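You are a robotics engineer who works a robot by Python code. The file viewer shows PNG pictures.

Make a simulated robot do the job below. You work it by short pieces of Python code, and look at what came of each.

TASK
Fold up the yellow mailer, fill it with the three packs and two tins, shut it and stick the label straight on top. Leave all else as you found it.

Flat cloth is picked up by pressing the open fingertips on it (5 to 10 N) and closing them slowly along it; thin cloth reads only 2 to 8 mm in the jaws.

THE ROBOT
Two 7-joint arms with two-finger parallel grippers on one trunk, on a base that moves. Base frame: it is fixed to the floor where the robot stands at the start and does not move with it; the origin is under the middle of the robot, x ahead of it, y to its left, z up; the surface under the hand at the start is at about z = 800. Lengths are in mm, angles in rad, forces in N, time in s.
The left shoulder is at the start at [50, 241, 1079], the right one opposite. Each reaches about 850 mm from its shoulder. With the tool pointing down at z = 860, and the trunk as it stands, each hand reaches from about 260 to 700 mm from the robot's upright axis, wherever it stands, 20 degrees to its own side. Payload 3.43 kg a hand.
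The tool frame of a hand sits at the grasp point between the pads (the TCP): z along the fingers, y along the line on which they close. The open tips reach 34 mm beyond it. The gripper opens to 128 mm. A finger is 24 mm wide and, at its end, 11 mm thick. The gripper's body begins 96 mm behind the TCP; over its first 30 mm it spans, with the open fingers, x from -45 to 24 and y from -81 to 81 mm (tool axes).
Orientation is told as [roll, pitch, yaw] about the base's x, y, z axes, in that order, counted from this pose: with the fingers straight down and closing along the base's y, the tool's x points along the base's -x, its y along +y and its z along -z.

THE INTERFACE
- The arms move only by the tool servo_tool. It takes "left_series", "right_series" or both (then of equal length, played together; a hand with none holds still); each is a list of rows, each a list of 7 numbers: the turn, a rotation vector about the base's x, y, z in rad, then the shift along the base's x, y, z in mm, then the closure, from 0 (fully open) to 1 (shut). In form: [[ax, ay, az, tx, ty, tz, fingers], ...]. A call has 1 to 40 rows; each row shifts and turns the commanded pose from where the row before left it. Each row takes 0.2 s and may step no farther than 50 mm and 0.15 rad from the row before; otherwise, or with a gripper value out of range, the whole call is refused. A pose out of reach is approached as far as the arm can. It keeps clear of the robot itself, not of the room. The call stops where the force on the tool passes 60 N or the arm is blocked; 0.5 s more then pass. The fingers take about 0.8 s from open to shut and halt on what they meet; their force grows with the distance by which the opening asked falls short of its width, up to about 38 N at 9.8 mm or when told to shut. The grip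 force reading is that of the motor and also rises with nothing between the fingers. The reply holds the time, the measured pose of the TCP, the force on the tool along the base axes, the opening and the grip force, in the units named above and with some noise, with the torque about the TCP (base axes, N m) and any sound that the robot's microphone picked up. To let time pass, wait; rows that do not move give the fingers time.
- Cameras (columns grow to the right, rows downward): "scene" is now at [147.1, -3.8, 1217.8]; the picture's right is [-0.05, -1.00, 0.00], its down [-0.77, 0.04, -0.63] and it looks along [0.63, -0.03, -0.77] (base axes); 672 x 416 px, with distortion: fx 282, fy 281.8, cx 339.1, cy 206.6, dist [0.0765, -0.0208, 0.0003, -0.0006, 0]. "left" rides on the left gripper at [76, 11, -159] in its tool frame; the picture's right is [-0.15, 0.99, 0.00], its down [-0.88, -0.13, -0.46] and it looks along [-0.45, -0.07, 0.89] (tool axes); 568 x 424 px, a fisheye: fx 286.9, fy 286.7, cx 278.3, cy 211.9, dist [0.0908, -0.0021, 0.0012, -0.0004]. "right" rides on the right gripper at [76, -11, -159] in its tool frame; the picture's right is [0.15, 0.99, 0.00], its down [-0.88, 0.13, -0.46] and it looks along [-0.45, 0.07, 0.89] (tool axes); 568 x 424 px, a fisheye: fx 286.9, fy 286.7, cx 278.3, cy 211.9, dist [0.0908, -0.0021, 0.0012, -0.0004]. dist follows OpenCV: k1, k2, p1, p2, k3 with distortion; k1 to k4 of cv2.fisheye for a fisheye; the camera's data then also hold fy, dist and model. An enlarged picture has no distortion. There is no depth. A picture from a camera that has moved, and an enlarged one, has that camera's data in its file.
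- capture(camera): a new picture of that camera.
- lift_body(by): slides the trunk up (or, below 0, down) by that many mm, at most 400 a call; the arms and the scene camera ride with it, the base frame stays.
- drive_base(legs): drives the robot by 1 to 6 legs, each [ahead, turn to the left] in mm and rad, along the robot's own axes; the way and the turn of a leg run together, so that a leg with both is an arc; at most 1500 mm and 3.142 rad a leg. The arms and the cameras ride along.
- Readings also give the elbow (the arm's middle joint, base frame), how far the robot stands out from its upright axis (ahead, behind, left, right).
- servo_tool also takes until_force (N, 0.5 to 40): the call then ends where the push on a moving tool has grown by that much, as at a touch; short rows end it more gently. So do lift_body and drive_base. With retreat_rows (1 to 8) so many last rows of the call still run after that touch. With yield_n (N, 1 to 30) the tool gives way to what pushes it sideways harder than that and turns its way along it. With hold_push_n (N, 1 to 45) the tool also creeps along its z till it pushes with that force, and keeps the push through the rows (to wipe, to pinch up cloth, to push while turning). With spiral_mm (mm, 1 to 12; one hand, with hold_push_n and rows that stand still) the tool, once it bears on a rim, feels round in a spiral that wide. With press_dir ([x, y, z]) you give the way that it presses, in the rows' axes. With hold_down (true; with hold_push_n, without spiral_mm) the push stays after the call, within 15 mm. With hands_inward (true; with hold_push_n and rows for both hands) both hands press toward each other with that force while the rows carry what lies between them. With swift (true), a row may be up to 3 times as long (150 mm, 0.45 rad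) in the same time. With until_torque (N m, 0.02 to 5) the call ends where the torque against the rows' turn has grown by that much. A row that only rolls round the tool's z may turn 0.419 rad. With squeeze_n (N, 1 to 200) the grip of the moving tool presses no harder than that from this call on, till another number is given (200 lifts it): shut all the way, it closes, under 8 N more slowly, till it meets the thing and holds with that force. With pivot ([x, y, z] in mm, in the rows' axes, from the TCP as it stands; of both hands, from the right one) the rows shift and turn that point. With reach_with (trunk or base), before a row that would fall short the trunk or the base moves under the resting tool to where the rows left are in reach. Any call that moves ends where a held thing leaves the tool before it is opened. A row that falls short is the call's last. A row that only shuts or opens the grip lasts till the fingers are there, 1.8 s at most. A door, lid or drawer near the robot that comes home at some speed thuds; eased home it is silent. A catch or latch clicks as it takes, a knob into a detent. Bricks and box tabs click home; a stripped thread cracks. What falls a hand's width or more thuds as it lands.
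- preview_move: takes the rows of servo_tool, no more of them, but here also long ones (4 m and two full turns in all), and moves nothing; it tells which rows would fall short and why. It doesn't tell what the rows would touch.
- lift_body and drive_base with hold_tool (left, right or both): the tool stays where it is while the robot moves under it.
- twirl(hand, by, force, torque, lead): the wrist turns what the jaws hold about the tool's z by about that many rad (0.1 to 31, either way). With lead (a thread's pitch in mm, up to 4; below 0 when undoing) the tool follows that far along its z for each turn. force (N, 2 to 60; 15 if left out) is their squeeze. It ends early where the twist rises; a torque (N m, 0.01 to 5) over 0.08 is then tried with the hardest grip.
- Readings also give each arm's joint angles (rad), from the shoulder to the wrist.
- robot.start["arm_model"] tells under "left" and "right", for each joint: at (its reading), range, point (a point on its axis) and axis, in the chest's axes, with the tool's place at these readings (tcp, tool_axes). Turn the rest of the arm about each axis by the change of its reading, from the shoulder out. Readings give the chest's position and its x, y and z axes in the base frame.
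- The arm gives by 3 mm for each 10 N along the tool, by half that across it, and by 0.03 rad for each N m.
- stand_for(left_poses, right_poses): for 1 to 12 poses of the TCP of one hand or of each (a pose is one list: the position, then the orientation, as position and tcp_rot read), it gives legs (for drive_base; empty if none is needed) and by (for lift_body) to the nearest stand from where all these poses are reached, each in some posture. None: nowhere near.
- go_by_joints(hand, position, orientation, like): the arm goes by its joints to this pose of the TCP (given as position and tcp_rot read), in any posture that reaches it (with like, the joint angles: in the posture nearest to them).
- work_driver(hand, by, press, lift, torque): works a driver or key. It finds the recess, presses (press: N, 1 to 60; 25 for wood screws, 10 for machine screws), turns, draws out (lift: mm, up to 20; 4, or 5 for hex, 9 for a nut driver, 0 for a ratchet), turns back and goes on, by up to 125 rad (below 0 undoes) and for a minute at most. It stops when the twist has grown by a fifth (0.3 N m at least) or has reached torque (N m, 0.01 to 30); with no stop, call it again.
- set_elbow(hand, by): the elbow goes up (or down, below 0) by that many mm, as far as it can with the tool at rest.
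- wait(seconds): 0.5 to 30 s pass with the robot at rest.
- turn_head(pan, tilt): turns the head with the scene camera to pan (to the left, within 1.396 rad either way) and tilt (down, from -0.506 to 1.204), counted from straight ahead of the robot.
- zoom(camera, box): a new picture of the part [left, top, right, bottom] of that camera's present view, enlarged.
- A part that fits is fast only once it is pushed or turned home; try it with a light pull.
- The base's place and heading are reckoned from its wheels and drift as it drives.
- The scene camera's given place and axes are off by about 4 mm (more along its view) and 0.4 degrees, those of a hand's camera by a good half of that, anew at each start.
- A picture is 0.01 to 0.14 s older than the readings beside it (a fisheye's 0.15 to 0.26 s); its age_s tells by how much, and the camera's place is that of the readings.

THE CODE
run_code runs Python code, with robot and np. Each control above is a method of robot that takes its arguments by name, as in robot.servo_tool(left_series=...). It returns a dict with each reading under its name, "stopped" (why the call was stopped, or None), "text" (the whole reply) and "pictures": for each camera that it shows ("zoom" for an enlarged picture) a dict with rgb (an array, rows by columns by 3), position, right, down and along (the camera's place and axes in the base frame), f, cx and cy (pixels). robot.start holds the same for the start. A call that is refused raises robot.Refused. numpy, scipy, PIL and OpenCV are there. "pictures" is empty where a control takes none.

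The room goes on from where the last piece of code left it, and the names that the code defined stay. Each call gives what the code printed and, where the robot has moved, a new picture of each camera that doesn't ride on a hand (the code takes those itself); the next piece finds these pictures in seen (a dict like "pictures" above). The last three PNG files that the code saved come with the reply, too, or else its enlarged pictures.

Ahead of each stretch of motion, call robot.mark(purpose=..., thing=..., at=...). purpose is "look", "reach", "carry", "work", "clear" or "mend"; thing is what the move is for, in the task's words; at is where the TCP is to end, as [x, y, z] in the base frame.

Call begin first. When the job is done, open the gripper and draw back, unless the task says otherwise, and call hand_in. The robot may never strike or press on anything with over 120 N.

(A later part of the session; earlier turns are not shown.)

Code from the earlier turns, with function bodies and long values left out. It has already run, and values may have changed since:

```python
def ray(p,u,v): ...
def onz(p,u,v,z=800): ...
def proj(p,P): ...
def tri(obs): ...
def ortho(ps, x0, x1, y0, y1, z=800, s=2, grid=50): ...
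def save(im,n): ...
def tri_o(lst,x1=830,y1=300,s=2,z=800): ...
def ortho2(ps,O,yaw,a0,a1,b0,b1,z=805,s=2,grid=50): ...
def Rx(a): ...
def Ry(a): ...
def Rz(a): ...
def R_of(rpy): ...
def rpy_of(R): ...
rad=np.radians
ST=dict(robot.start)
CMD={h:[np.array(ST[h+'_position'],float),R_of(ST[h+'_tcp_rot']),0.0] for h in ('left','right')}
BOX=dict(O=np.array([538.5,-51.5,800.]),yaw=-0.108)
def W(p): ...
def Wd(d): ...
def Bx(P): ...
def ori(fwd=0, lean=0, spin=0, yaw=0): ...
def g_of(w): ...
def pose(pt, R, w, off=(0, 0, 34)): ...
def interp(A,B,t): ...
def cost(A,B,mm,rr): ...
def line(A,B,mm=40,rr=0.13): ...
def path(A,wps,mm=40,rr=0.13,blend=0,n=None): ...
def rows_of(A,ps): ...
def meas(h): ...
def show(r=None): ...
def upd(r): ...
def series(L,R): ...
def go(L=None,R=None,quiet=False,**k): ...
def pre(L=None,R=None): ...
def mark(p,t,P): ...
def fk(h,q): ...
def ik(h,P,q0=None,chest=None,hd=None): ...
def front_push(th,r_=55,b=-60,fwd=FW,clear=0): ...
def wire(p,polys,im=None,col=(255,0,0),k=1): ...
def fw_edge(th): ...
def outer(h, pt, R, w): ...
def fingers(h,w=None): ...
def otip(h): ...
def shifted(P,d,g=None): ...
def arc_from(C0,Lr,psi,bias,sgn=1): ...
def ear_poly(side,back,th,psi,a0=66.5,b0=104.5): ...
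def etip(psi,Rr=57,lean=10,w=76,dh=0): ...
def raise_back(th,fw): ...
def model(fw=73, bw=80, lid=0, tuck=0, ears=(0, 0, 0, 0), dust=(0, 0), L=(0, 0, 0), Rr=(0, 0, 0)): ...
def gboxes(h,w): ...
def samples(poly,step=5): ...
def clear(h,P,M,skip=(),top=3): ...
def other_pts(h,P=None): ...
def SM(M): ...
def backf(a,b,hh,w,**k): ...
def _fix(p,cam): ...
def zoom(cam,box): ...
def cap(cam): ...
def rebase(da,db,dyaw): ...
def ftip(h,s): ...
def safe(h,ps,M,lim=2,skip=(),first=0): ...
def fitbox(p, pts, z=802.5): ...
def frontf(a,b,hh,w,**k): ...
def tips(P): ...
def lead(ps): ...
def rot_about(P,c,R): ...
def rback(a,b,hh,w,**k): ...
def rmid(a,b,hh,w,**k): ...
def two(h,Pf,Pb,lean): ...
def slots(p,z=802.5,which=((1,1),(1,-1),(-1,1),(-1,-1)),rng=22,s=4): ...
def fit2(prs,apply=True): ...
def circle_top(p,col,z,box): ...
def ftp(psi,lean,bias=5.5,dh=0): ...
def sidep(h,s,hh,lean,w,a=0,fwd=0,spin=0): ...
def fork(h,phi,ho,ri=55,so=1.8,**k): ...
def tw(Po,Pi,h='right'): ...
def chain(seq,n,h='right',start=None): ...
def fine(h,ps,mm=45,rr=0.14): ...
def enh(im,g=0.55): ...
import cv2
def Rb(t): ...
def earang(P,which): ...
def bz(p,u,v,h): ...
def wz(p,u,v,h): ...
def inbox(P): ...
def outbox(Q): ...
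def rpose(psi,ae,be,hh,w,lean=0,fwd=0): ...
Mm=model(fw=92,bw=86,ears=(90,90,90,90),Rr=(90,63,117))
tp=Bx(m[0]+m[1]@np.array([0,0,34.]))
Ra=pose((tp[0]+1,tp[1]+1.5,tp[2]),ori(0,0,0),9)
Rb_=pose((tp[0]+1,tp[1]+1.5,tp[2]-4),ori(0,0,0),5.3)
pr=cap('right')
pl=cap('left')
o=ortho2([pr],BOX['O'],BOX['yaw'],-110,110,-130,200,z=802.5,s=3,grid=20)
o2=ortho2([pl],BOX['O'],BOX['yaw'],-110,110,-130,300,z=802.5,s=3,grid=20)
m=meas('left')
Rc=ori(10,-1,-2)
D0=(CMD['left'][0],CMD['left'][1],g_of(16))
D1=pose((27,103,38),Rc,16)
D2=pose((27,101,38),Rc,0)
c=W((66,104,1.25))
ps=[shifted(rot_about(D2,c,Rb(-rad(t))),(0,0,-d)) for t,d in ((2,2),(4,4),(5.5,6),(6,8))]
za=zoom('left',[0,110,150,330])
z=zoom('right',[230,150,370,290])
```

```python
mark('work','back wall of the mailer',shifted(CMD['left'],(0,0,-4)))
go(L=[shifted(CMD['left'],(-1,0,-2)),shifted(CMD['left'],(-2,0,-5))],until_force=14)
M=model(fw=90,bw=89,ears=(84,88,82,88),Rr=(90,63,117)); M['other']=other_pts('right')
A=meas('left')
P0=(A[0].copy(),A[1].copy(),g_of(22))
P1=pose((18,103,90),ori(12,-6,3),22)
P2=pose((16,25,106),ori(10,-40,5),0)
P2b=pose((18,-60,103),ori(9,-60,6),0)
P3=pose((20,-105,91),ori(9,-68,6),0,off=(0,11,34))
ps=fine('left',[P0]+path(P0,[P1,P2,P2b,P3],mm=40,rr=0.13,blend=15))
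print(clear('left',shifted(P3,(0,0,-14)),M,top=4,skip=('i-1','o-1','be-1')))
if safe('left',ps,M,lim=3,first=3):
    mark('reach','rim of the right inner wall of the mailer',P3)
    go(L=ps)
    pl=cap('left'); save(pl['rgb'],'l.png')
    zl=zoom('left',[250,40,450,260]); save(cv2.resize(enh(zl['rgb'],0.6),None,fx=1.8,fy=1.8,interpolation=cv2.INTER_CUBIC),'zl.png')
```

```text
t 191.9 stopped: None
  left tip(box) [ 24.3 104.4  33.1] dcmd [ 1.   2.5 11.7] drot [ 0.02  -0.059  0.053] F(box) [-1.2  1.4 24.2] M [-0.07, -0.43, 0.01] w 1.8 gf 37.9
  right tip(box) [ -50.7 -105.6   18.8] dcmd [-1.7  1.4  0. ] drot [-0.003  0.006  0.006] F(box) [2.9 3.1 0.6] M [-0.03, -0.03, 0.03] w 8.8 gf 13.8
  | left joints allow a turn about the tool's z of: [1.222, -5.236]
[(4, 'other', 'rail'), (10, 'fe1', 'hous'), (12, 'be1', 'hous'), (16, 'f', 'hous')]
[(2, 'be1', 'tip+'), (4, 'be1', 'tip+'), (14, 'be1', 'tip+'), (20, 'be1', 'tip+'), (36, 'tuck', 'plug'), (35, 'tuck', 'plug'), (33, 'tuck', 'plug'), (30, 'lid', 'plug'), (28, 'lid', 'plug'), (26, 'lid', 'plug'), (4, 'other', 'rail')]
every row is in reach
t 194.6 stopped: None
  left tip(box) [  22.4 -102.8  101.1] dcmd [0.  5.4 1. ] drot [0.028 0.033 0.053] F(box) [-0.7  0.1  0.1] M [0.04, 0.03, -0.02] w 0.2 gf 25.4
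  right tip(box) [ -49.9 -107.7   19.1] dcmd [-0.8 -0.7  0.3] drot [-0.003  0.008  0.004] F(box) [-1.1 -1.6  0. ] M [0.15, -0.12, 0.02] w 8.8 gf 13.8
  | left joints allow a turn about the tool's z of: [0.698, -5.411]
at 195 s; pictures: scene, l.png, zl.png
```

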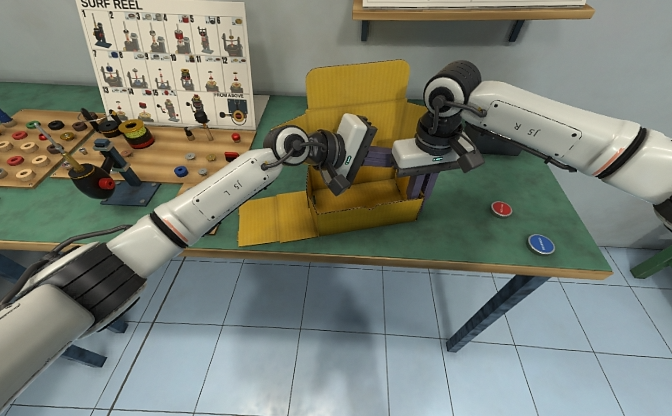

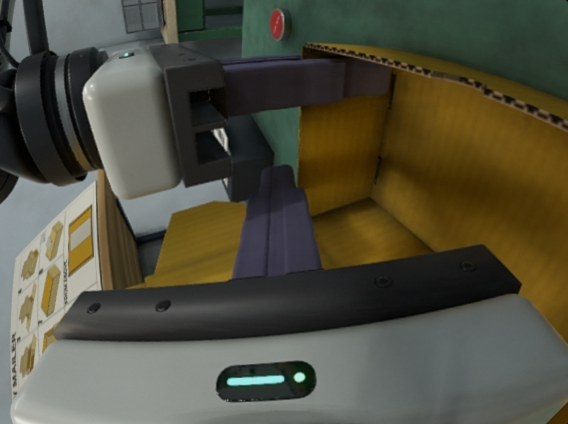

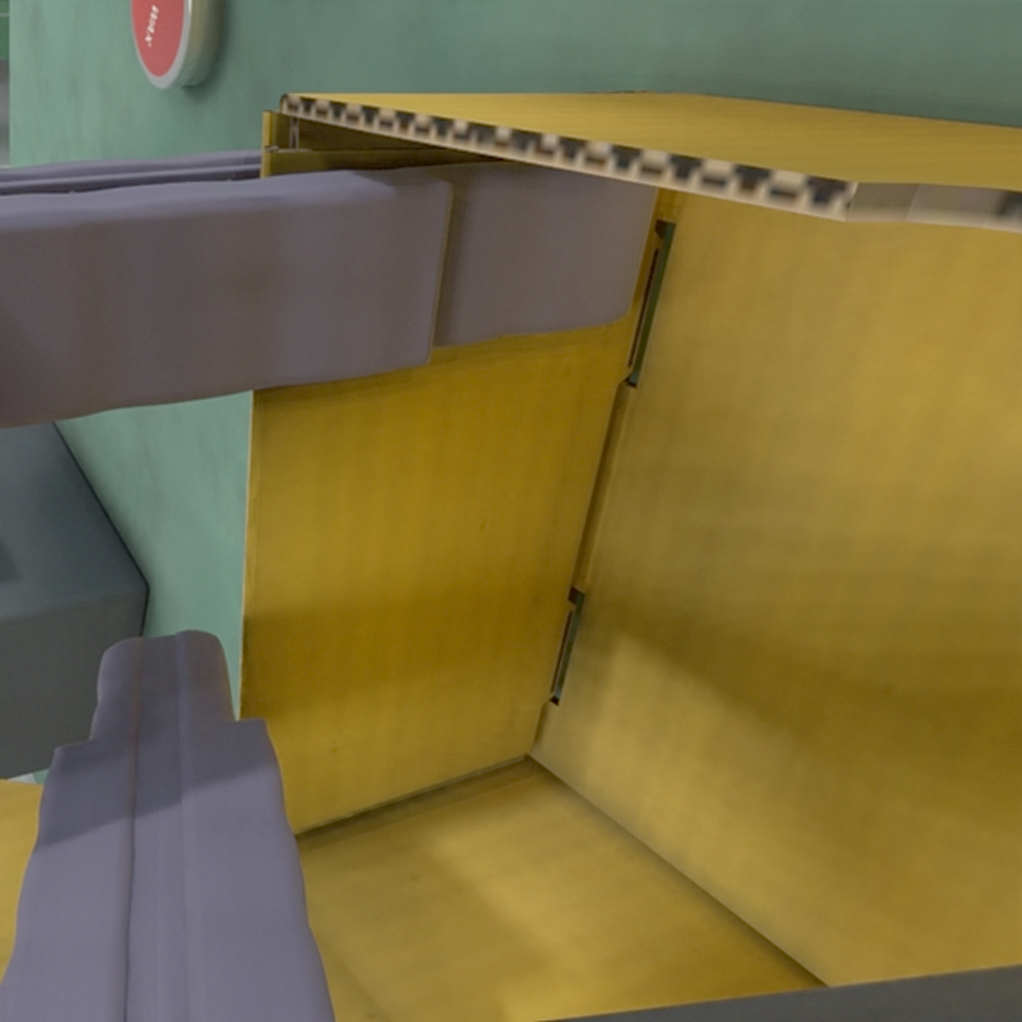

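```python
k=1.8
for nm,u,v in (('front slot inner edge a-',676,223),('front slot inner edge a+',636,388),('back slot a-',586,593),('back slot a+',558,703),('back corner',528,756)):
    print(nm,bz(zl,u/k,v/k,2.5))
m=meas('left'); print('corner',Bx(m[0]+m[1]@np.array([0,11,34.])).round(1),'cam',Bx(zl['position']).round(1))
# height of the rim silhouette if it lies at the slot-derived b
def on_b(p,u,v,b):
    o=Bx(p['position']); q=bz(p,u,v,0); t=(b-o[1])/(q[1]-o[1]); return (o+t*(q-o)).round(1)
for b in (-100,-103): print(b,on_b(zl,251/k,420/k,b),on_b(zl,241/k,680/k,b))
print(slots(pl,which=((1,-1),(-1,-1))))
```

```text
front slot inner edge a- [ -49.1 -104.3    2.5]
front slot inner edge a+ [ -21.4 -103.6    2.5]
back slot a- [  20.3 -102.6    2.5]
back slot a+ [  47.4 -102.3    2.5]
back corner [  65.  -107.     2.5]
corner [ 20.7 -98.6  91. ] cam [-87.1  54.9 171.6]
-100 [ -27.7 -100.    86.2] [  20.  -100.    85.3]
-103 [ -26.5 -103.    84.6] [  22.  -103.    83.7]
[((np.float64(-36.91753678215472), np.float64(-107.38644992880873)), (-35, -100.5))]
at 195 s; pictures: none, as the robot has not moved
```

```python
rebase(-0.7,-4.9,0.02)
M=model(fw=90,bw=89,ears=(84,88,82,88),Rr=(90,63,117)); M['other']=other_pts('right')
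m=meas('left'); print(Bx(m[0]+m[1]@np.array([0,11,34.])).round(1), clear('left',m,M,top=4))
for da in (0,10,20):
  for dh in (-2,-13):
    P=shifted(m,(da,-9,dh)); print(da,dh,clear('left',P,M,top=4,skip=('i-1','o-1','be-1')))
z=zoom('scene',[320,90,440,200]); save(z['rgb'],'z.png')
```

```text
[ 19.5 -94.1  91. ] [(5, 'other', 'rail'), (14, 'i-1', 'tip+'), (14, 'o-1', 'tip+'), (19, 'f', 'hous')]
0 -2 [(1, 'other', 'rail'), (17, 'other', 'fin-'), (18, 'f', 'hous'), (20, 'other', 'fin+')]
0 -13 [(1, 'other', 'rail'), (13, 'f', 'hous'), (18, 'fe1', 'hous'), (18, 'other', 'hous')]
10 -2 [(10, 'other', 'rail'), (15, 'lid', 'plug'), (23, 'd-1', 'tip-'), (23, 'other', 'hous')]
10 -13 [(10, 'other', 'rail'), (15, 'lid', 'plug'), (17, 'be1', 'hous'), (19, 'fe1', 'hous')]
20 -2 [(5, 'lid', 'plug'), (13, 'd-1', 'tip-'), (13, 'tuck', 'hous'), (13, 'tuck', 'wrist')]
20 -13 [(5, 'lid', 'plug'), (13, 'be1', 'hous'), (13, 'd-1', 'tip-'), (13, 'lid', 'wrist')]
at 195 s; pictures: z.png
```

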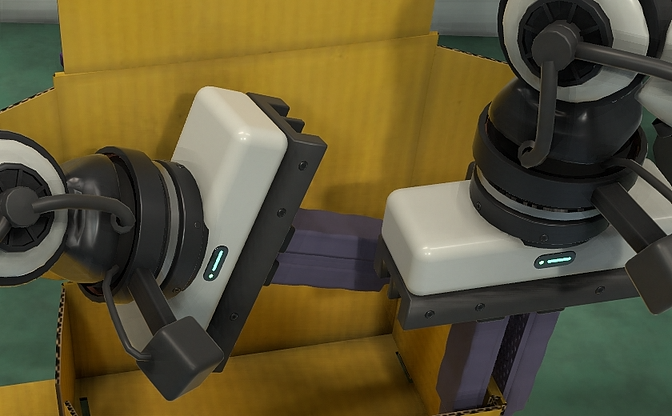

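```python
T=shifted(CMD['left'],(10,-8.6,-3))
mark('reach','rim of the right inner wall of the mailer',shifted(T,(0,0,-6)))
go(L=[T]+[shifted(T,(0,0,-d)) for d in (3,6,9,12)],until_force=5)
m=meas('left'); print('corner',Bx(m[0]+m[1]@np.array([0,11,34.])).round(1))
zl=zoom('left',[250,40,450,260]); save(cv2.resize(enh(zl['rgb'],0.6),None,fx=1.8,fy=1.8,interpolation=cv2.INTER_CUBIC),'zl.png')
```

```text
t 196.4 stopped: stopped in row 5 (left hand): the force on the tool changed by as much as was asked; the commanded pose now lies on the row's line, as far along as the tool got
  left tip(box) [  30.4 -106.9   93.9] dcmd [0. 0. 0.] drot [0. 0. 0.] F(box) [-0.3 -0.2  1.3] M [-0.02, -0.02, 0.01] w 0.2 gf 26.0
  right tip(box) [ -51.3 -101.8   19. ] dcmd [-0.9 -0.7  0.2] drot [-0.003  0.008  0.004] F(box) [ 1.4 -0.6  2.6] M [-0.03, 0.12, -0.01] w 8.8 gf 13.4
  | left joints allow a turn about the tool's z of: [0.698, -5.411]
  | stopped in row 5 (left hand): the force on the tool changed by as much as was asked; the commanded pose now lies on the row's line, as far along as the tool got
corner [  28.9 -102.7   83.8]
at 196 s; pictures: scene, zl.png
```

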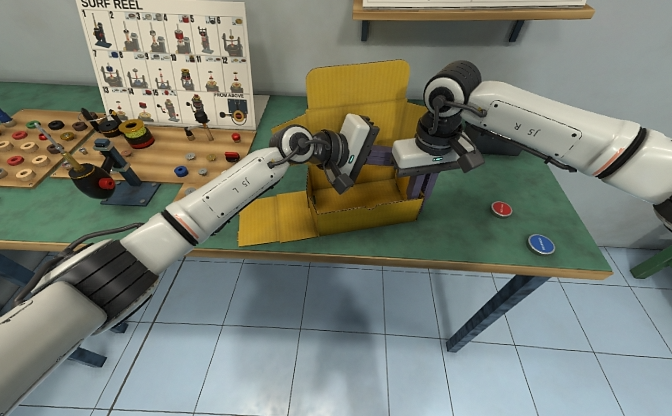

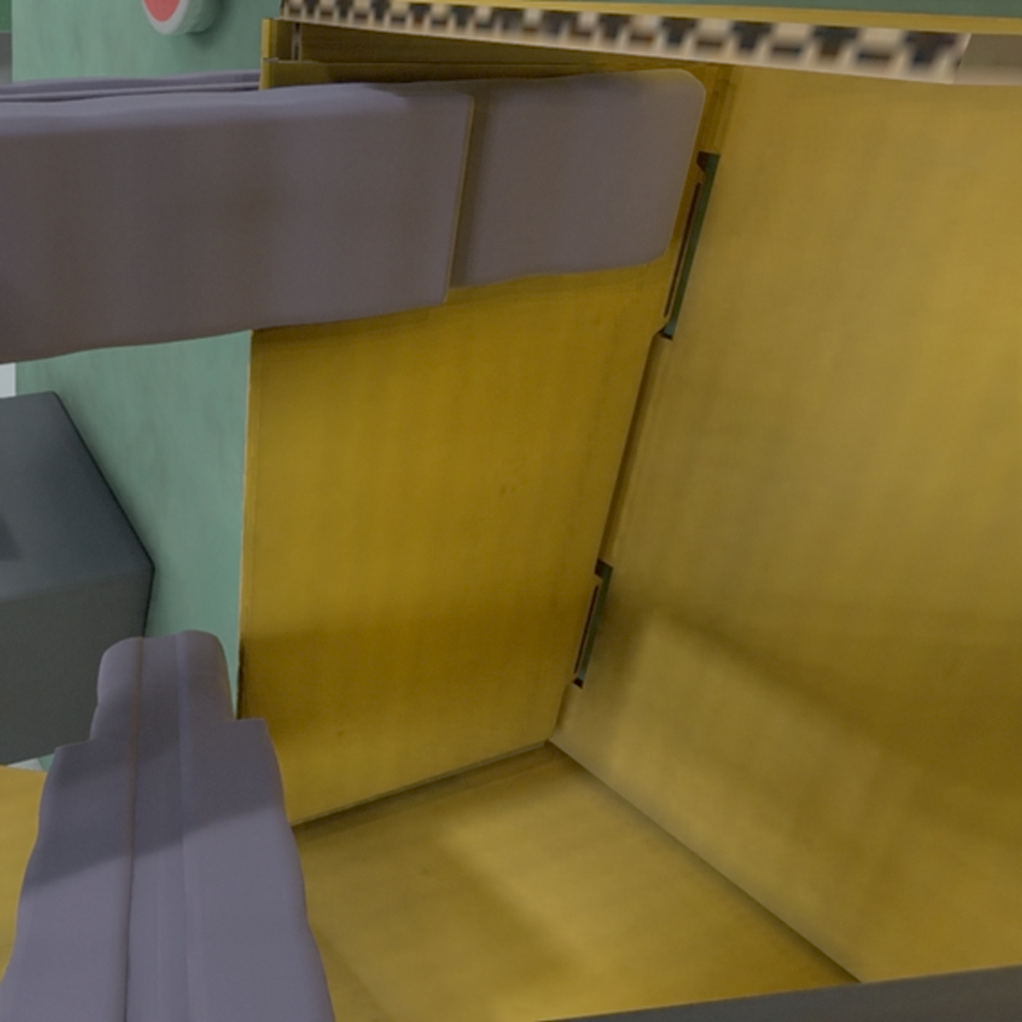

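```python
ps=[shifted(CMD['left'],(0,0,-d)) for d in (4,8,12,16,20)]
mark('work','rim of the right inner wall of the mailer',shifted(CMD['left'],(0,0,-3)))
go(L=ps,until_force=36)
m=meas('left'); print('corner',Bx(m[0]+m[1]@np.array([0,11,34.])).round(1))
zl=zoom('left',[250,40,450,260]); save(cv2.resize(enh(zl['rgb'],0.6),None,fx=1.8,fy=1.8,interpolation=cv2.INTER_CUBIC),'zl.png')
z=zoom('right',[230,150,370,290]); save(cv2.resize(enh(z['rgb'],0.6),None,fx=1.6,fy=1.6,interpolation=cv2.INTER_CUBIC),'z.png')
```

```text
t 197.7 stopped: None
  left tip(box) [  30.8 -107.    91.4] dcmd [ 0.1  0.3 16.6] drot [-0.024 -0.018  0.004] F(box) [-3.4  6.9 24. ] M [-0.39, -0.35, -0.02] w 0.2 gf 25.6
  right tip(box) [ -51.4 -102.    19. ] dcmd [-1.  -1.1  0.2] drot [0.002 0.01  0.   ] F(box) [ 4.  -3.6 -0.5] M [0.25, 0.11, -0.01] w 8.9 gf 14.0
  | left joints allow a turn about the tool's z of: [0.698, -5.411]
corner [  29.4 -103.    81.2]
at 198 s; pictures: scene, zl.png, z.png
```

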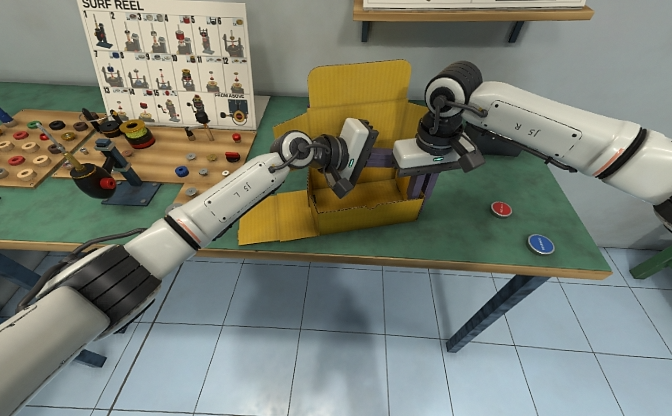

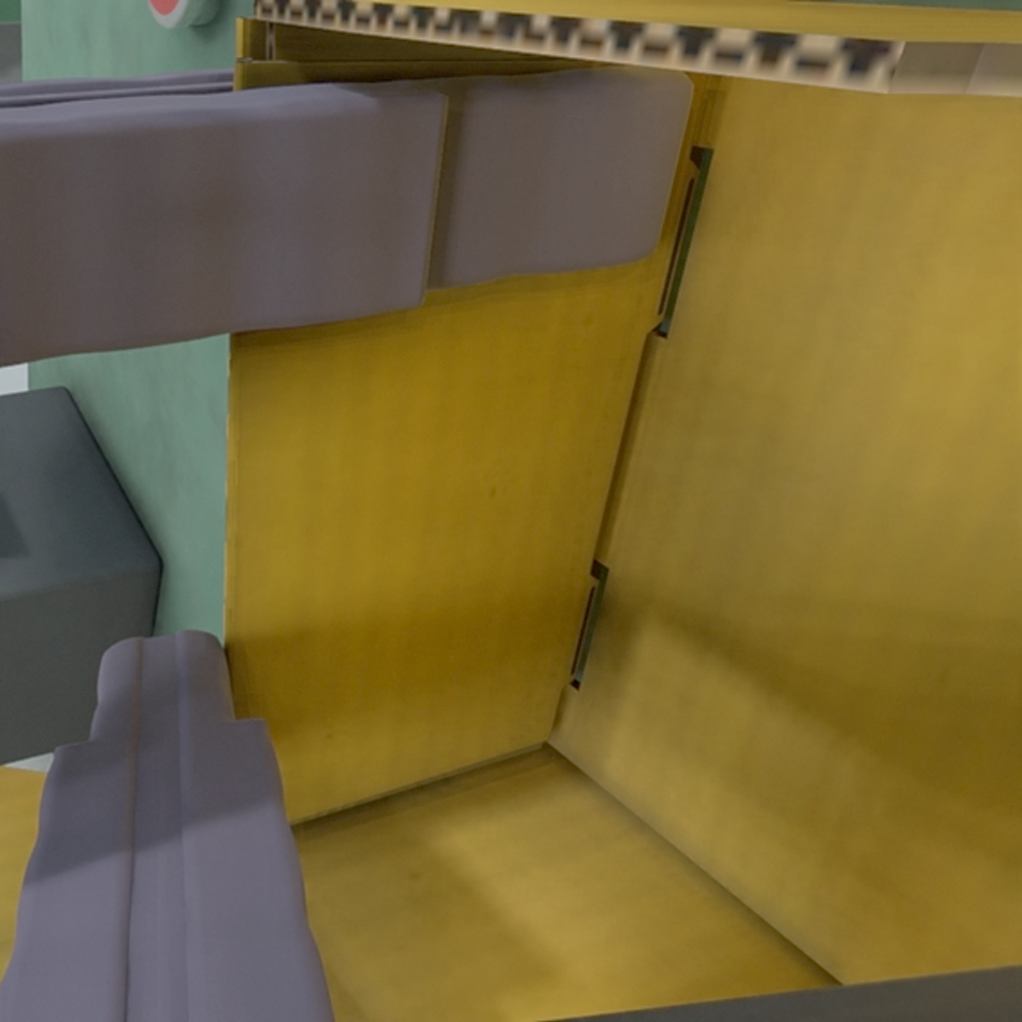

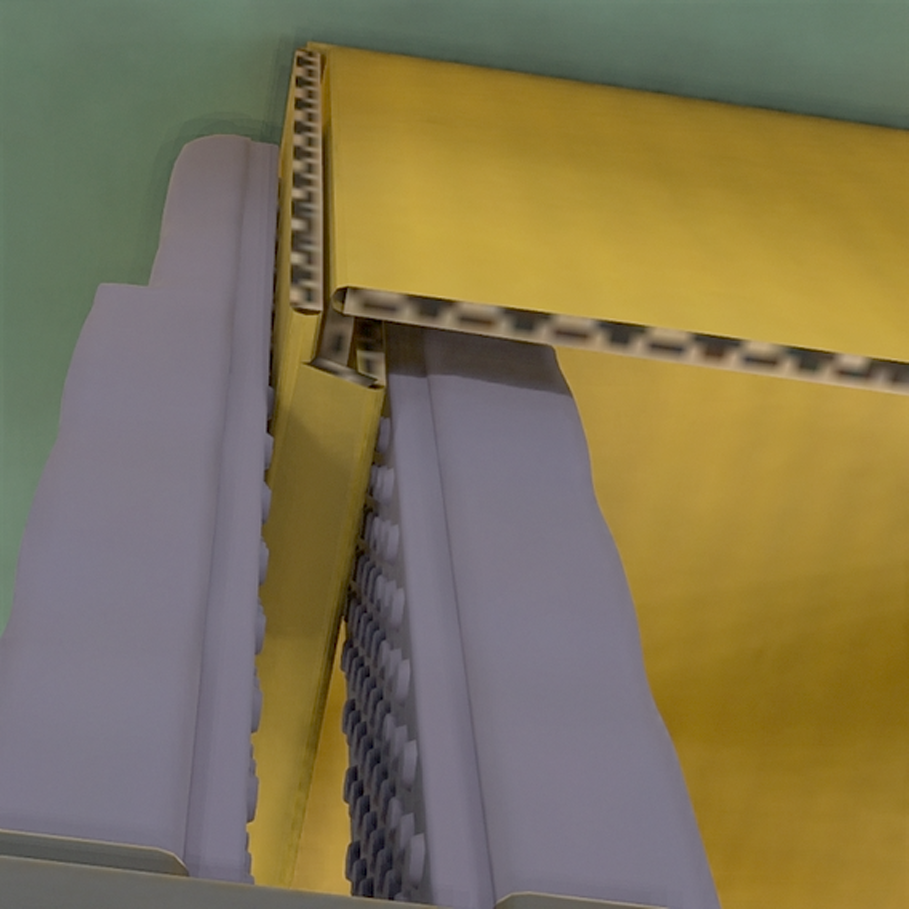

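```python
ps=[shifted(CMD['left'],(0,b,-d)) for b,d in ((1,4),(2,7),(2.5,10))]
go(L=ps,until_force=18)
def look():
    global zl,z
    m=meas('left'); print('corner',Bx(m[0]+m[1]@np.array([0,11,34.])).round(1))
    zl=zoom('left',[250,40,450,260]); save(cv2.resize(enh(zl['rgb'],0.6),None,fx=1.8,fy=1.8,interpolation=cv2.INTER_CUBIC),'zl.png')
    z=zoom('right',[230,150,370,290]); save(cv2.resize(enh(z['rgb'],0.6),None,fx=1.6,fy=1.6,interpolation=cv2.INTER_CUBIC),'z.png')
if 'click' not in ST['text']:
    mark('work','right inner wall of the mailer',CMD['right'])
    go(R=[CMD['right']]*3,squeeze_n=6)
look()
```

```text
t 198.5 stopped: None
  left tip(box) [  30.4 -108.9   90.3] dcmd [-0.3 -3.9 24.8] drot [-0.043 -0.032  0.   ] F(box) [-6.2  6.  34.3] M [-0.7, -0.54, -0.09] w 0.2 gf 26.4
  right tip(box) [ -51.3 -101.9   19. ] dcmd [-0.9 -1.   0.2] drot [0.002 0.008 0.   ] F(box) [ 6.5 -1.2 -3.6] M [0.2, 0.15, -0.01] w 9.0 gf 14.9
  | left joints allow a turn about the tool's z of: [0.524, -5.411]
t 199.3 stopped: None
  left tip(box) [  30.4 -108.7   89.8] dcmd [-0.3 -3.7 24.3] drot [-0.044 -0.033  0.001] F(box) [-5.7  4.7 34.9] M [-0.66, -0.49, -0.07] w 0.2 gf 25.1
  right tip(box) [ -51.5 -101.7   19. ] dcmd [-1.1 -0.7  0.2] drot [-0.002  0.007  0.001] F(box) [ 6.1 -1.2 -3.8] M [0.29, 0.1, 0.0] w 9.2 gf 8.8
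  | right joints allow a turn about the tool's z of: [5.585, -0.524]
corner [  29.2 -105.    79.6]
at 200 s; pictures: scene, zl.png, z.png
```

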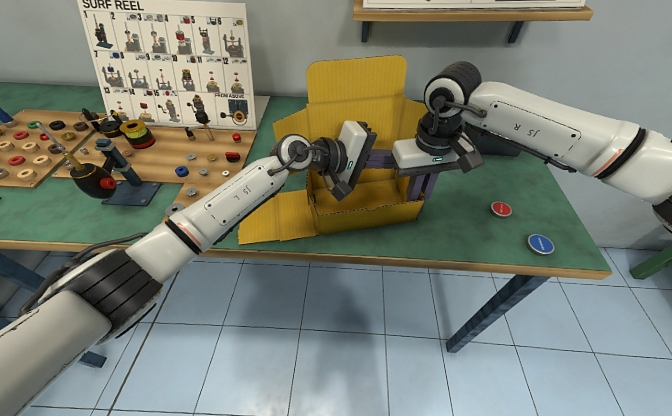

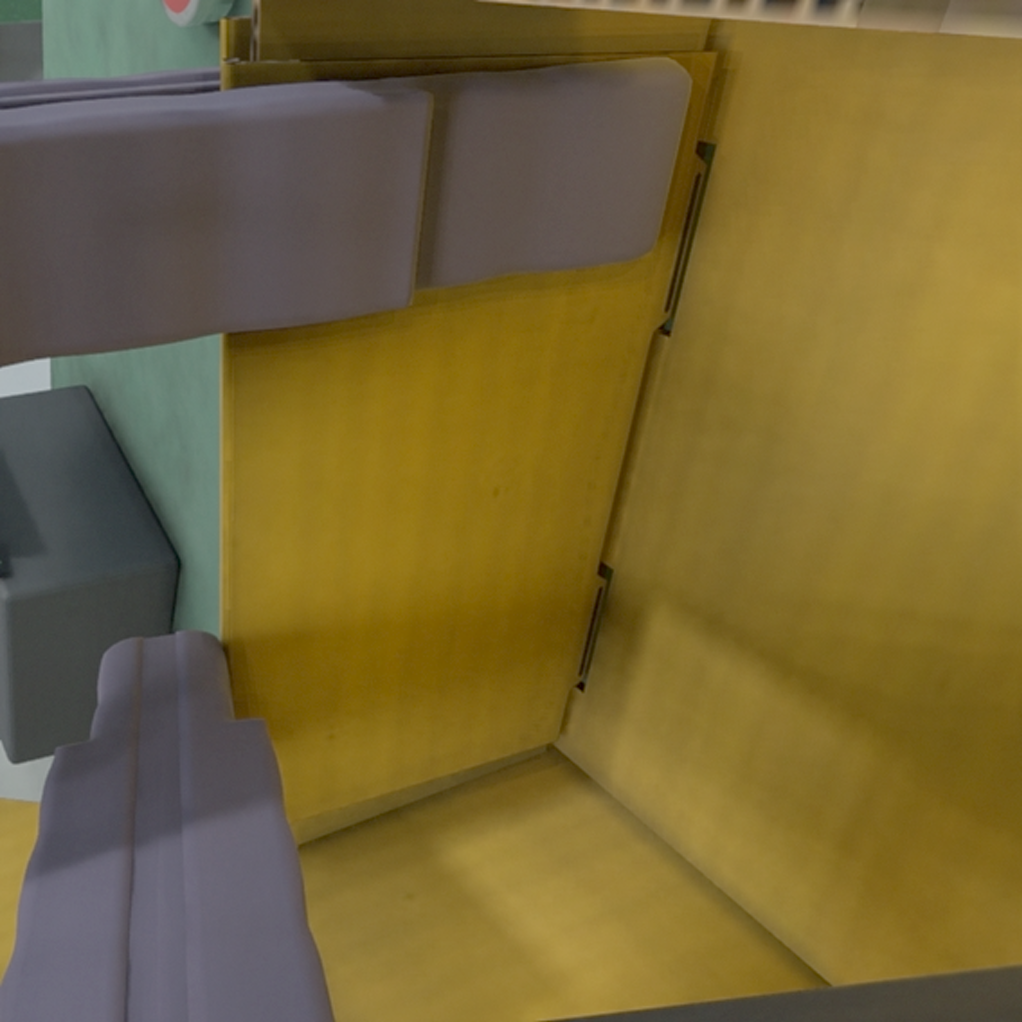

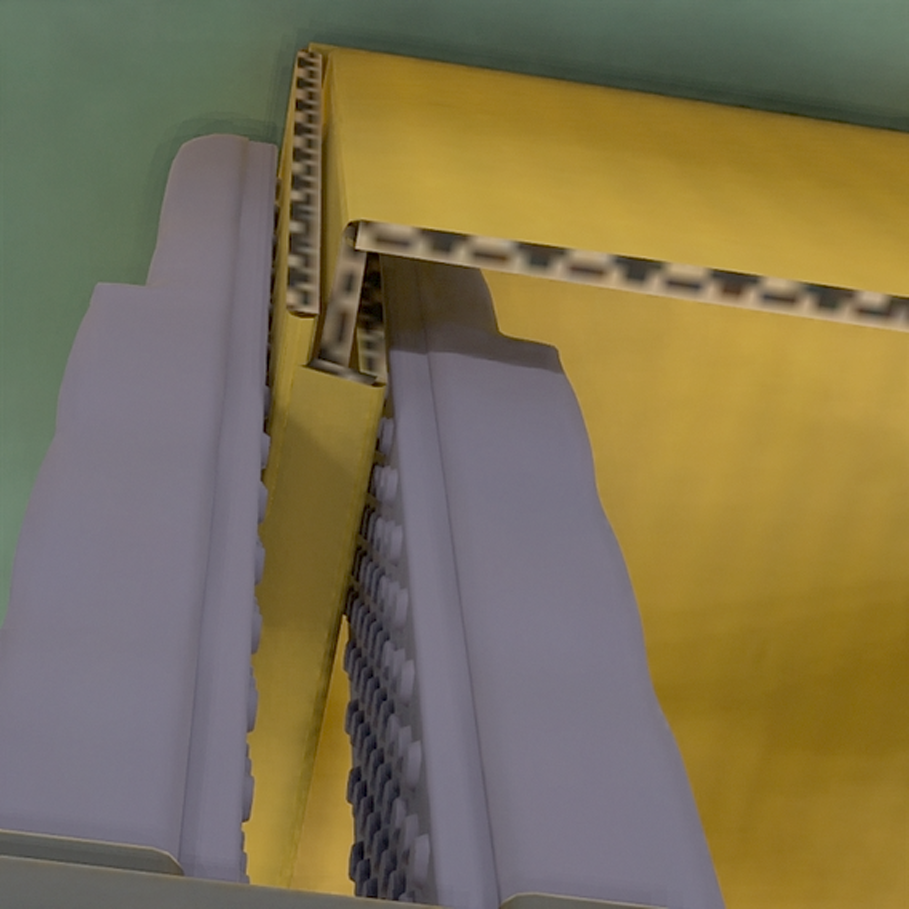

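```python
zt=zoom('left',[365,55,425,115]); save(cv2.resize(enh(zt['rgb'],0.55),None,fx=1.6,fy=1.6,interpolation=cv2.INTER_CUBIC),'zt.png')
print(Bx(zt['position']),zt['f'])
for nm,p in (('ref',(-35,-98.3,2.5)),('b-1',(-35,-99.3,2.5)),('h+1',(-35,-98.3,3.5))): print(nm,(np.array(proj(zt,W(p)))*1.6).round(1))
zr=zoom('right',[262,182,312,232]); save(cv2.resize(enh(zr['rgb'],0.55),None,fx=1.6,fy=1.6,interpolation=cv2.INTER_CUBIC),'zr.png')
print(Bx(zr['position']),zr['f'])
for nm,p in (('ref',(-61,-106,80)),('b+1',(-61,-105,80)),('h+1',(-61,-106,81)),('a+1',(-60,-106,80))): print(nm,(np.array(proj(zr,W(p)))*1.6).round(1))
zq=zoom('left',[275,25,335,85]); save(cv2.resize(enh(zq['rgb'],0.55),None,fx=1.6,fy=1.6,interpolation=cv2.INTER_CUBIC),'zq.png')
for nm,p in (('ref',(-61,-100,80)),('b+1',(-61,-99,80)),('h+1',(-61,-100,81)),('a+1',(-60,-100,80))): print(nm,(np.array(proj(zq,W(p)))*1.6).round(1))
```

```text
[-77.73786166  55.32816171 148.78842484] 2027.6
ref [[452.8 461.6]]
b-1 [[440.2 458.1]]
h+1 [[438.2 463.6]]
[-130.80695643 -111.2779037   211.2000005 ] 2118.9
ref [[257.6 555.7]]
b+1 [[280.2 558.4]]
h+1 [[257.  566.5]]
a+1 [[254.8 575.6]]
ref [[293.2 348.6]]
b+1 [[302.7 350.7]]
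h+1 [[271.9 350.3]]
a+1 [[293.1 375.8]]
at 200 s; pictures: zt.png, zr.png, zq.png
```

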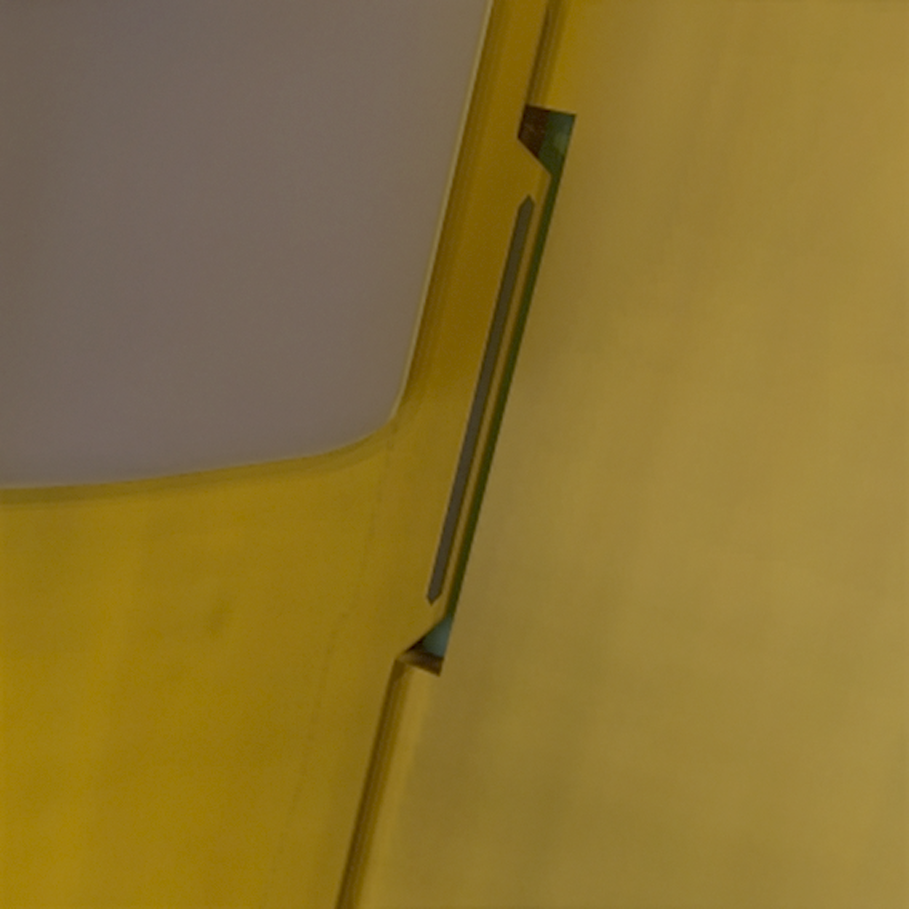

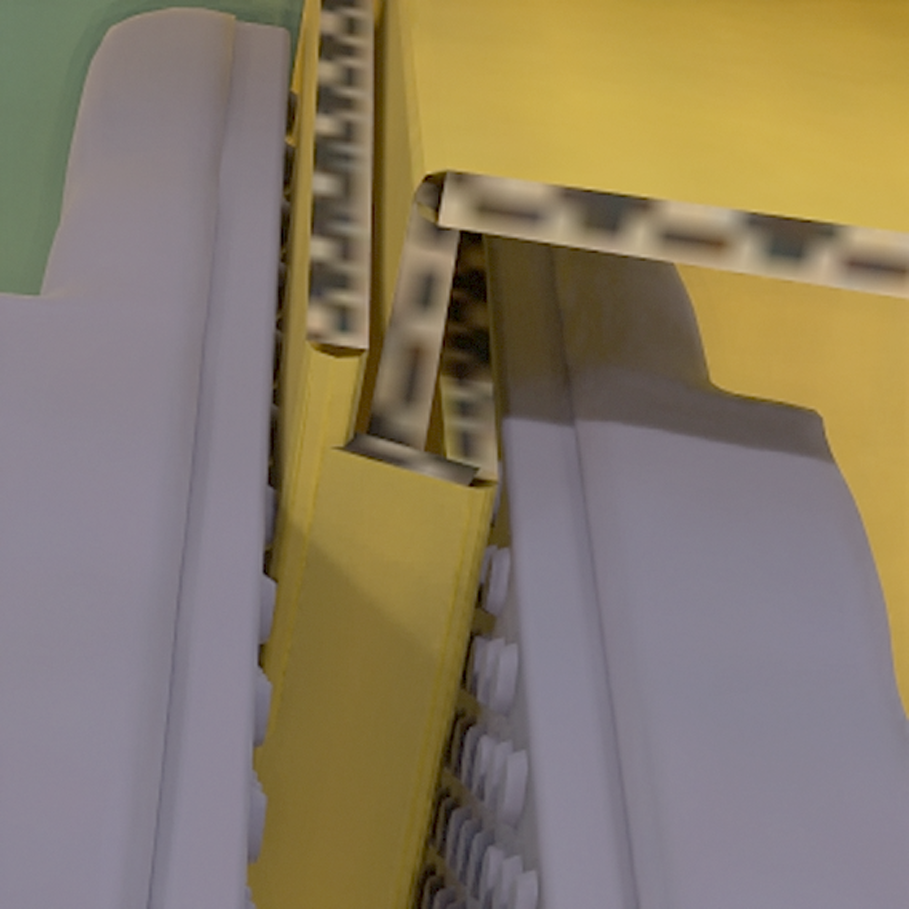

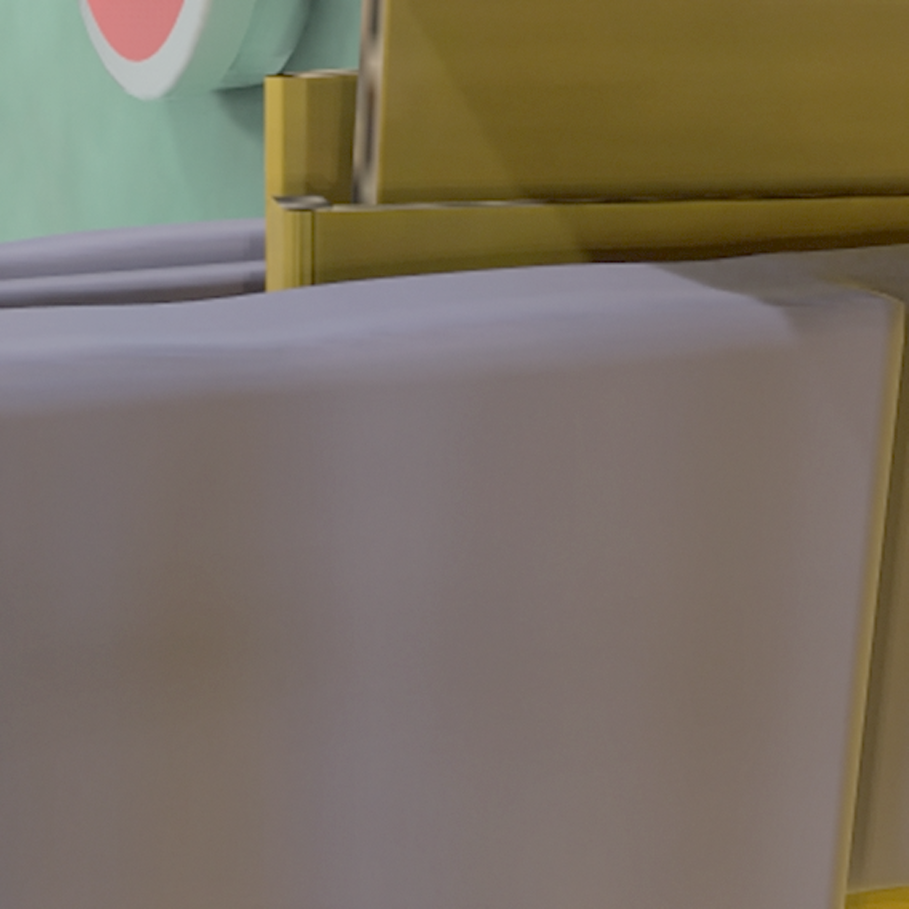

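```python
M=model(fw=86.3,bw=86.3,ears=(84,88,82,88),Rr=(90,70,110)); M['other']=other_pts('right')
A=CMD['left']
P1=pose((30,-104,91),ori(9,-66,5),0,off=(0,11,34))
P2b=pose((26,-55,104),ori(9,-57,4),0)
P2=pose((14,30,106),ori(11,-34,2),14)
C0=pose((-8,104,92),ori(15,-1,-2),40)
ps=fine('left',[P1]+path(P1,[P2b,P2,C0],mm=40,rr=0.13,blend=15))
if safe('left',ps,M,lim=3):
    mark('reach','left ears of the mailer',C0)
    go(L=ps)
    pl=cap('left'); save(pl['rgb'],'l.png')
    print(slots(pl,which=((1,1),(1,-1))))
    z=zoom('left',[190,40,370,260]); save(wire(z,[M['fe1'],M['be1'],M['f'],M['b'],M['slot135'],M['slot1-35']]),'z.png')
    zr=zoom('right',[262,182,312,232]); save(cv2.resize(enh(zr['rgb'],0.55),None,fx=1.6,fy=1.6,interpolation=cv2.INTER_CUBIC),'zr.png')
```

```text
[(9, 'i-1', 'tip+'), (22, 'other', 'rail'), (31, 'lid', 'plug'), (34, 'other', 'fin-'), (42, 'tuck', 'plug'), (47, 'lid', 'tip+'), (48, 'be1', 'tip+'), (34, 'be1', 'tip+'), (21, 'fe1', 'tip+'), (18, 'fe1', 'tip+'), (23, 'fe1', 'tip+')]
every row is in reach
t 202.7 stopped: None
  left tip(box) [ -8.3 104.6  89. ] dcmd [-0.4  0.4 -3. ] drot [ 0.004 -0.001  0.004] F(box) [ 0.1 -0.1  0.5] M [0.03, 0.02, 0.01] w 39.9 gf 0.1
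  right tip(box) [ -50.7 -101.9   19. ] dcmd [-0.3 -0.9  0.2] drot [-0.002  0.006  0.001] F(box) [0.5 0.3 2.3] M [0.01, 0.12, -0.01] w 9.2 gf 8.8
  | left joints allow a turn about the tool's z of: [1.222, -5.061]
[((np.float64(35.62011173184357), np.float64(107.05279329608939)), (35, 100.5))]
at 203 s; pictures: scene, l.png, z.png, zr.png
```

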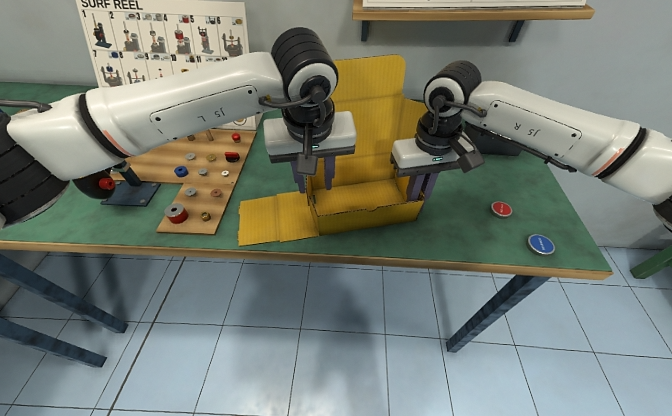

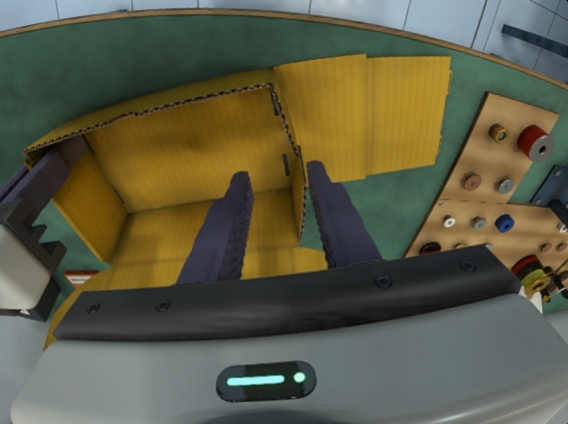

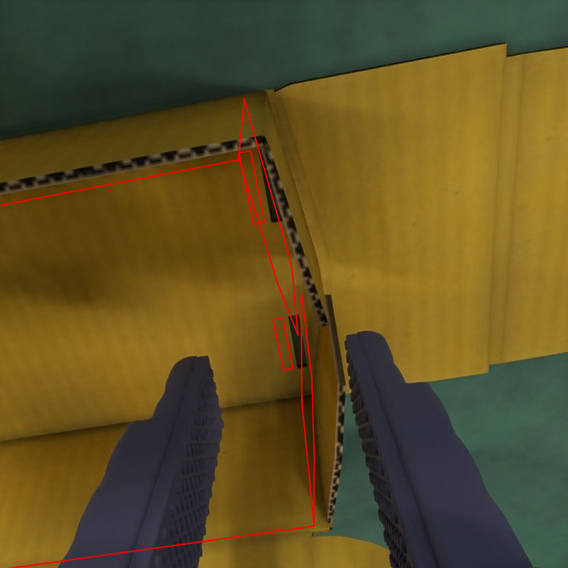

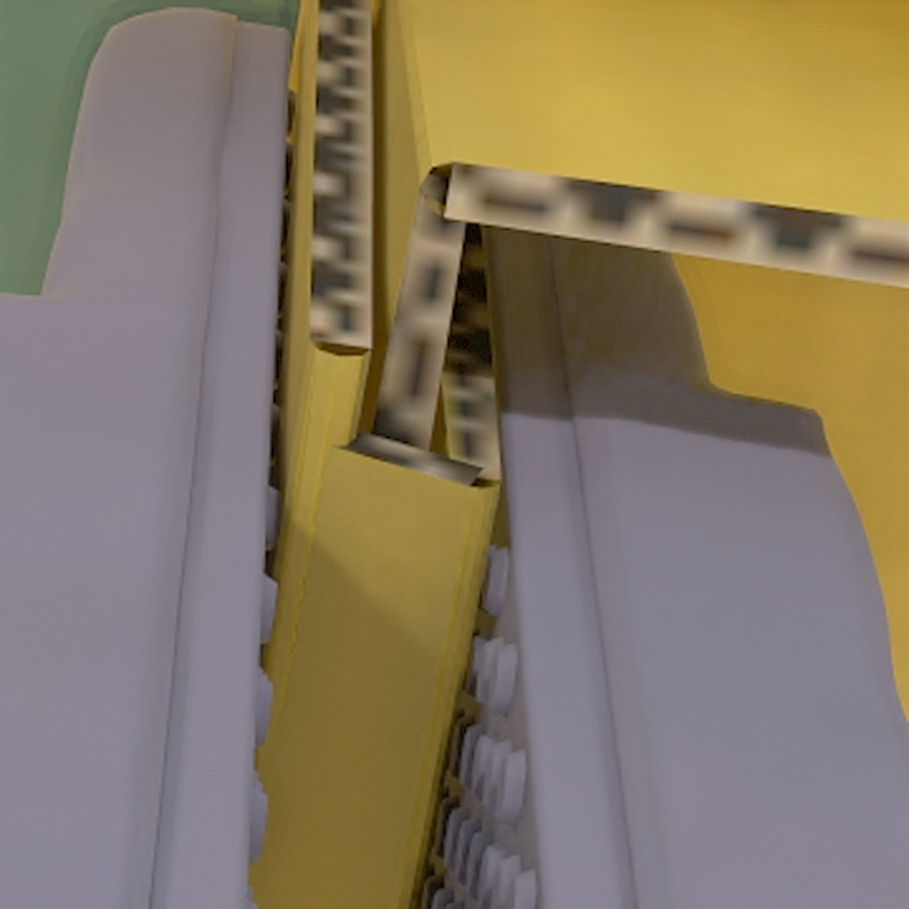

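```python
pl=cap('left')
o2=ortho2([pl],BOX['O'],BOX['yaw'],-110,110,-130,300,z=802.5,s=3,grid=20); save(o2,'o2.png')
pr=cap('right')
o=ortho2([pr],BOX['O'],BOX['yaw'],-110,110,-130,200,z=802.5,s=3,grid=20); save(o,'o.png')
print(ST['chest position'],ST['robot x, y, heading'])
```

```text
[-0.8, 0.5, 1156.5] [-1.0, -1.2, -0.003]
at 203 s; pictures: o2.png, o.png
```

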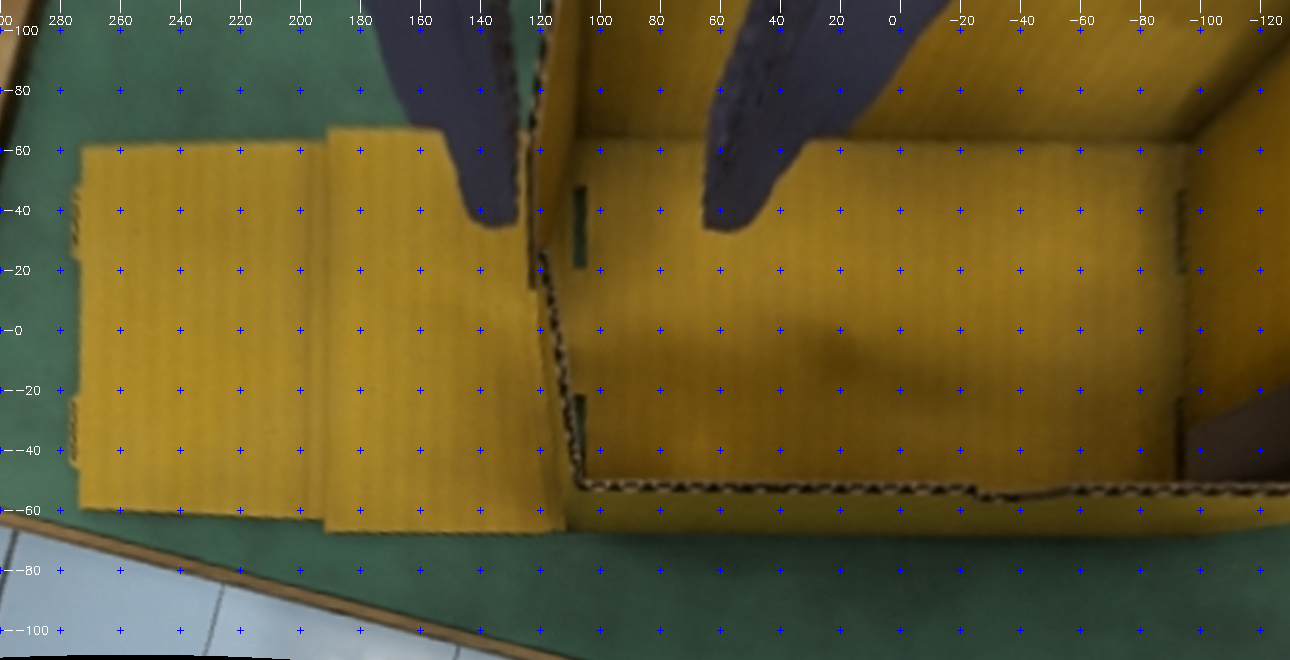

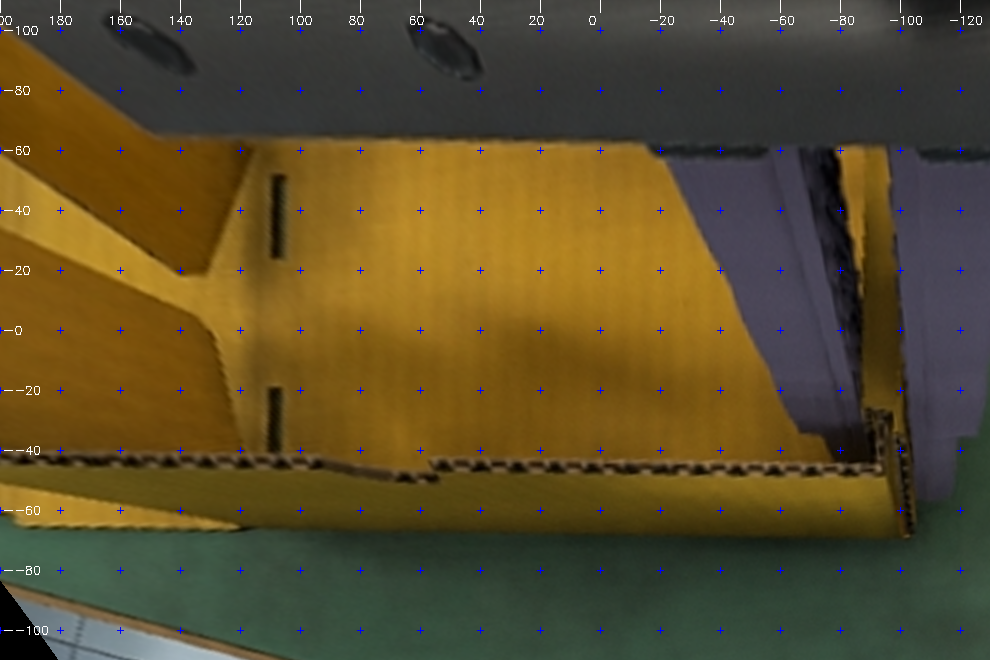

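```python
rebase(0,6.2,-0.008)
Rc=ori(15,0,0)
C1=pose((-2,108,72),Rc,40)
C2=pose((5,107,42),Rc,34)
C3=pose((5,104,42),Rc,0)
mark('reach','left ears of the mailer',C3)
go(L=fine('left',[C1,C2]),quiet=True)
go(L=[C3]*6,squeeze_n=24)
ps=[shifted(C3,(0,0,-d)) for d in (6,12,18,24,29)]
mark('work','front and back walls of the mailer',shifted(C3,(0,0,-14)))
go(L=ps,until_force=40)
za=zoom('left',[0,110,150,330]); save(cv2.resize(enh(za['rgb'],0.55),None,fx=1.8,fy=1.8,interpolation=cv2.INTER_CUBIC),'za.png')
zr=zoom('right',[262,182,312,232]); save(cv2.resize(enh(zr['rgb'],0.55),None,fx=1.6,fy=1.6,interpolation=cv2.INTER_CUBIC),'zr.png')
```

```text
t 205.1 stopped: None
  left tip(box) [  5.  101.2  39.8] dcmd [-0.1 -3.1 -2.2] drot [ 0.006 -0.001  0.006] F(box) [ 0.7 -0.9  0. ] M [-0.08, -0.01, 0.05] w 2.0 gf 37.1
  right tip(box) [ -49.9 -108.5   19. ] dcmd [-0.3 -0.9  0.2] drot [-0.002  0.008  0.001] F(box) [ 0.2 -1.3  2. ] M [0.04, 0.03, 0.02] w 9.2 gf 8.6
  | left joints allow a turn about the tool's z of: [1.222, -5.236]
t 206.7 stopped: None
  left tip(box) [  8.1 101.7  25.6] dcmd [ 2.8 -2.3 12.6] drot [ 0.001 -0.01   0.007] F(box) [ 1.6  2.6 23.6] M [0.08, 0.06, -0.02] w 2.5 gf 23.1
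  right tip(box) [ -51.8 -107.8   17.8] dcmd [-2.2 -0.  -1. ] drot [-0.005  0.007  0.004] F(box) [ 1.4 -2.7  0.1] M [0.02, 0.03, 0.1] w 9.2 gf 8.9
  | left joints allow a turn about the tool's z of: [1.222, -5.236]
at 207 s; pictures: scene, za.png, zr.png
```

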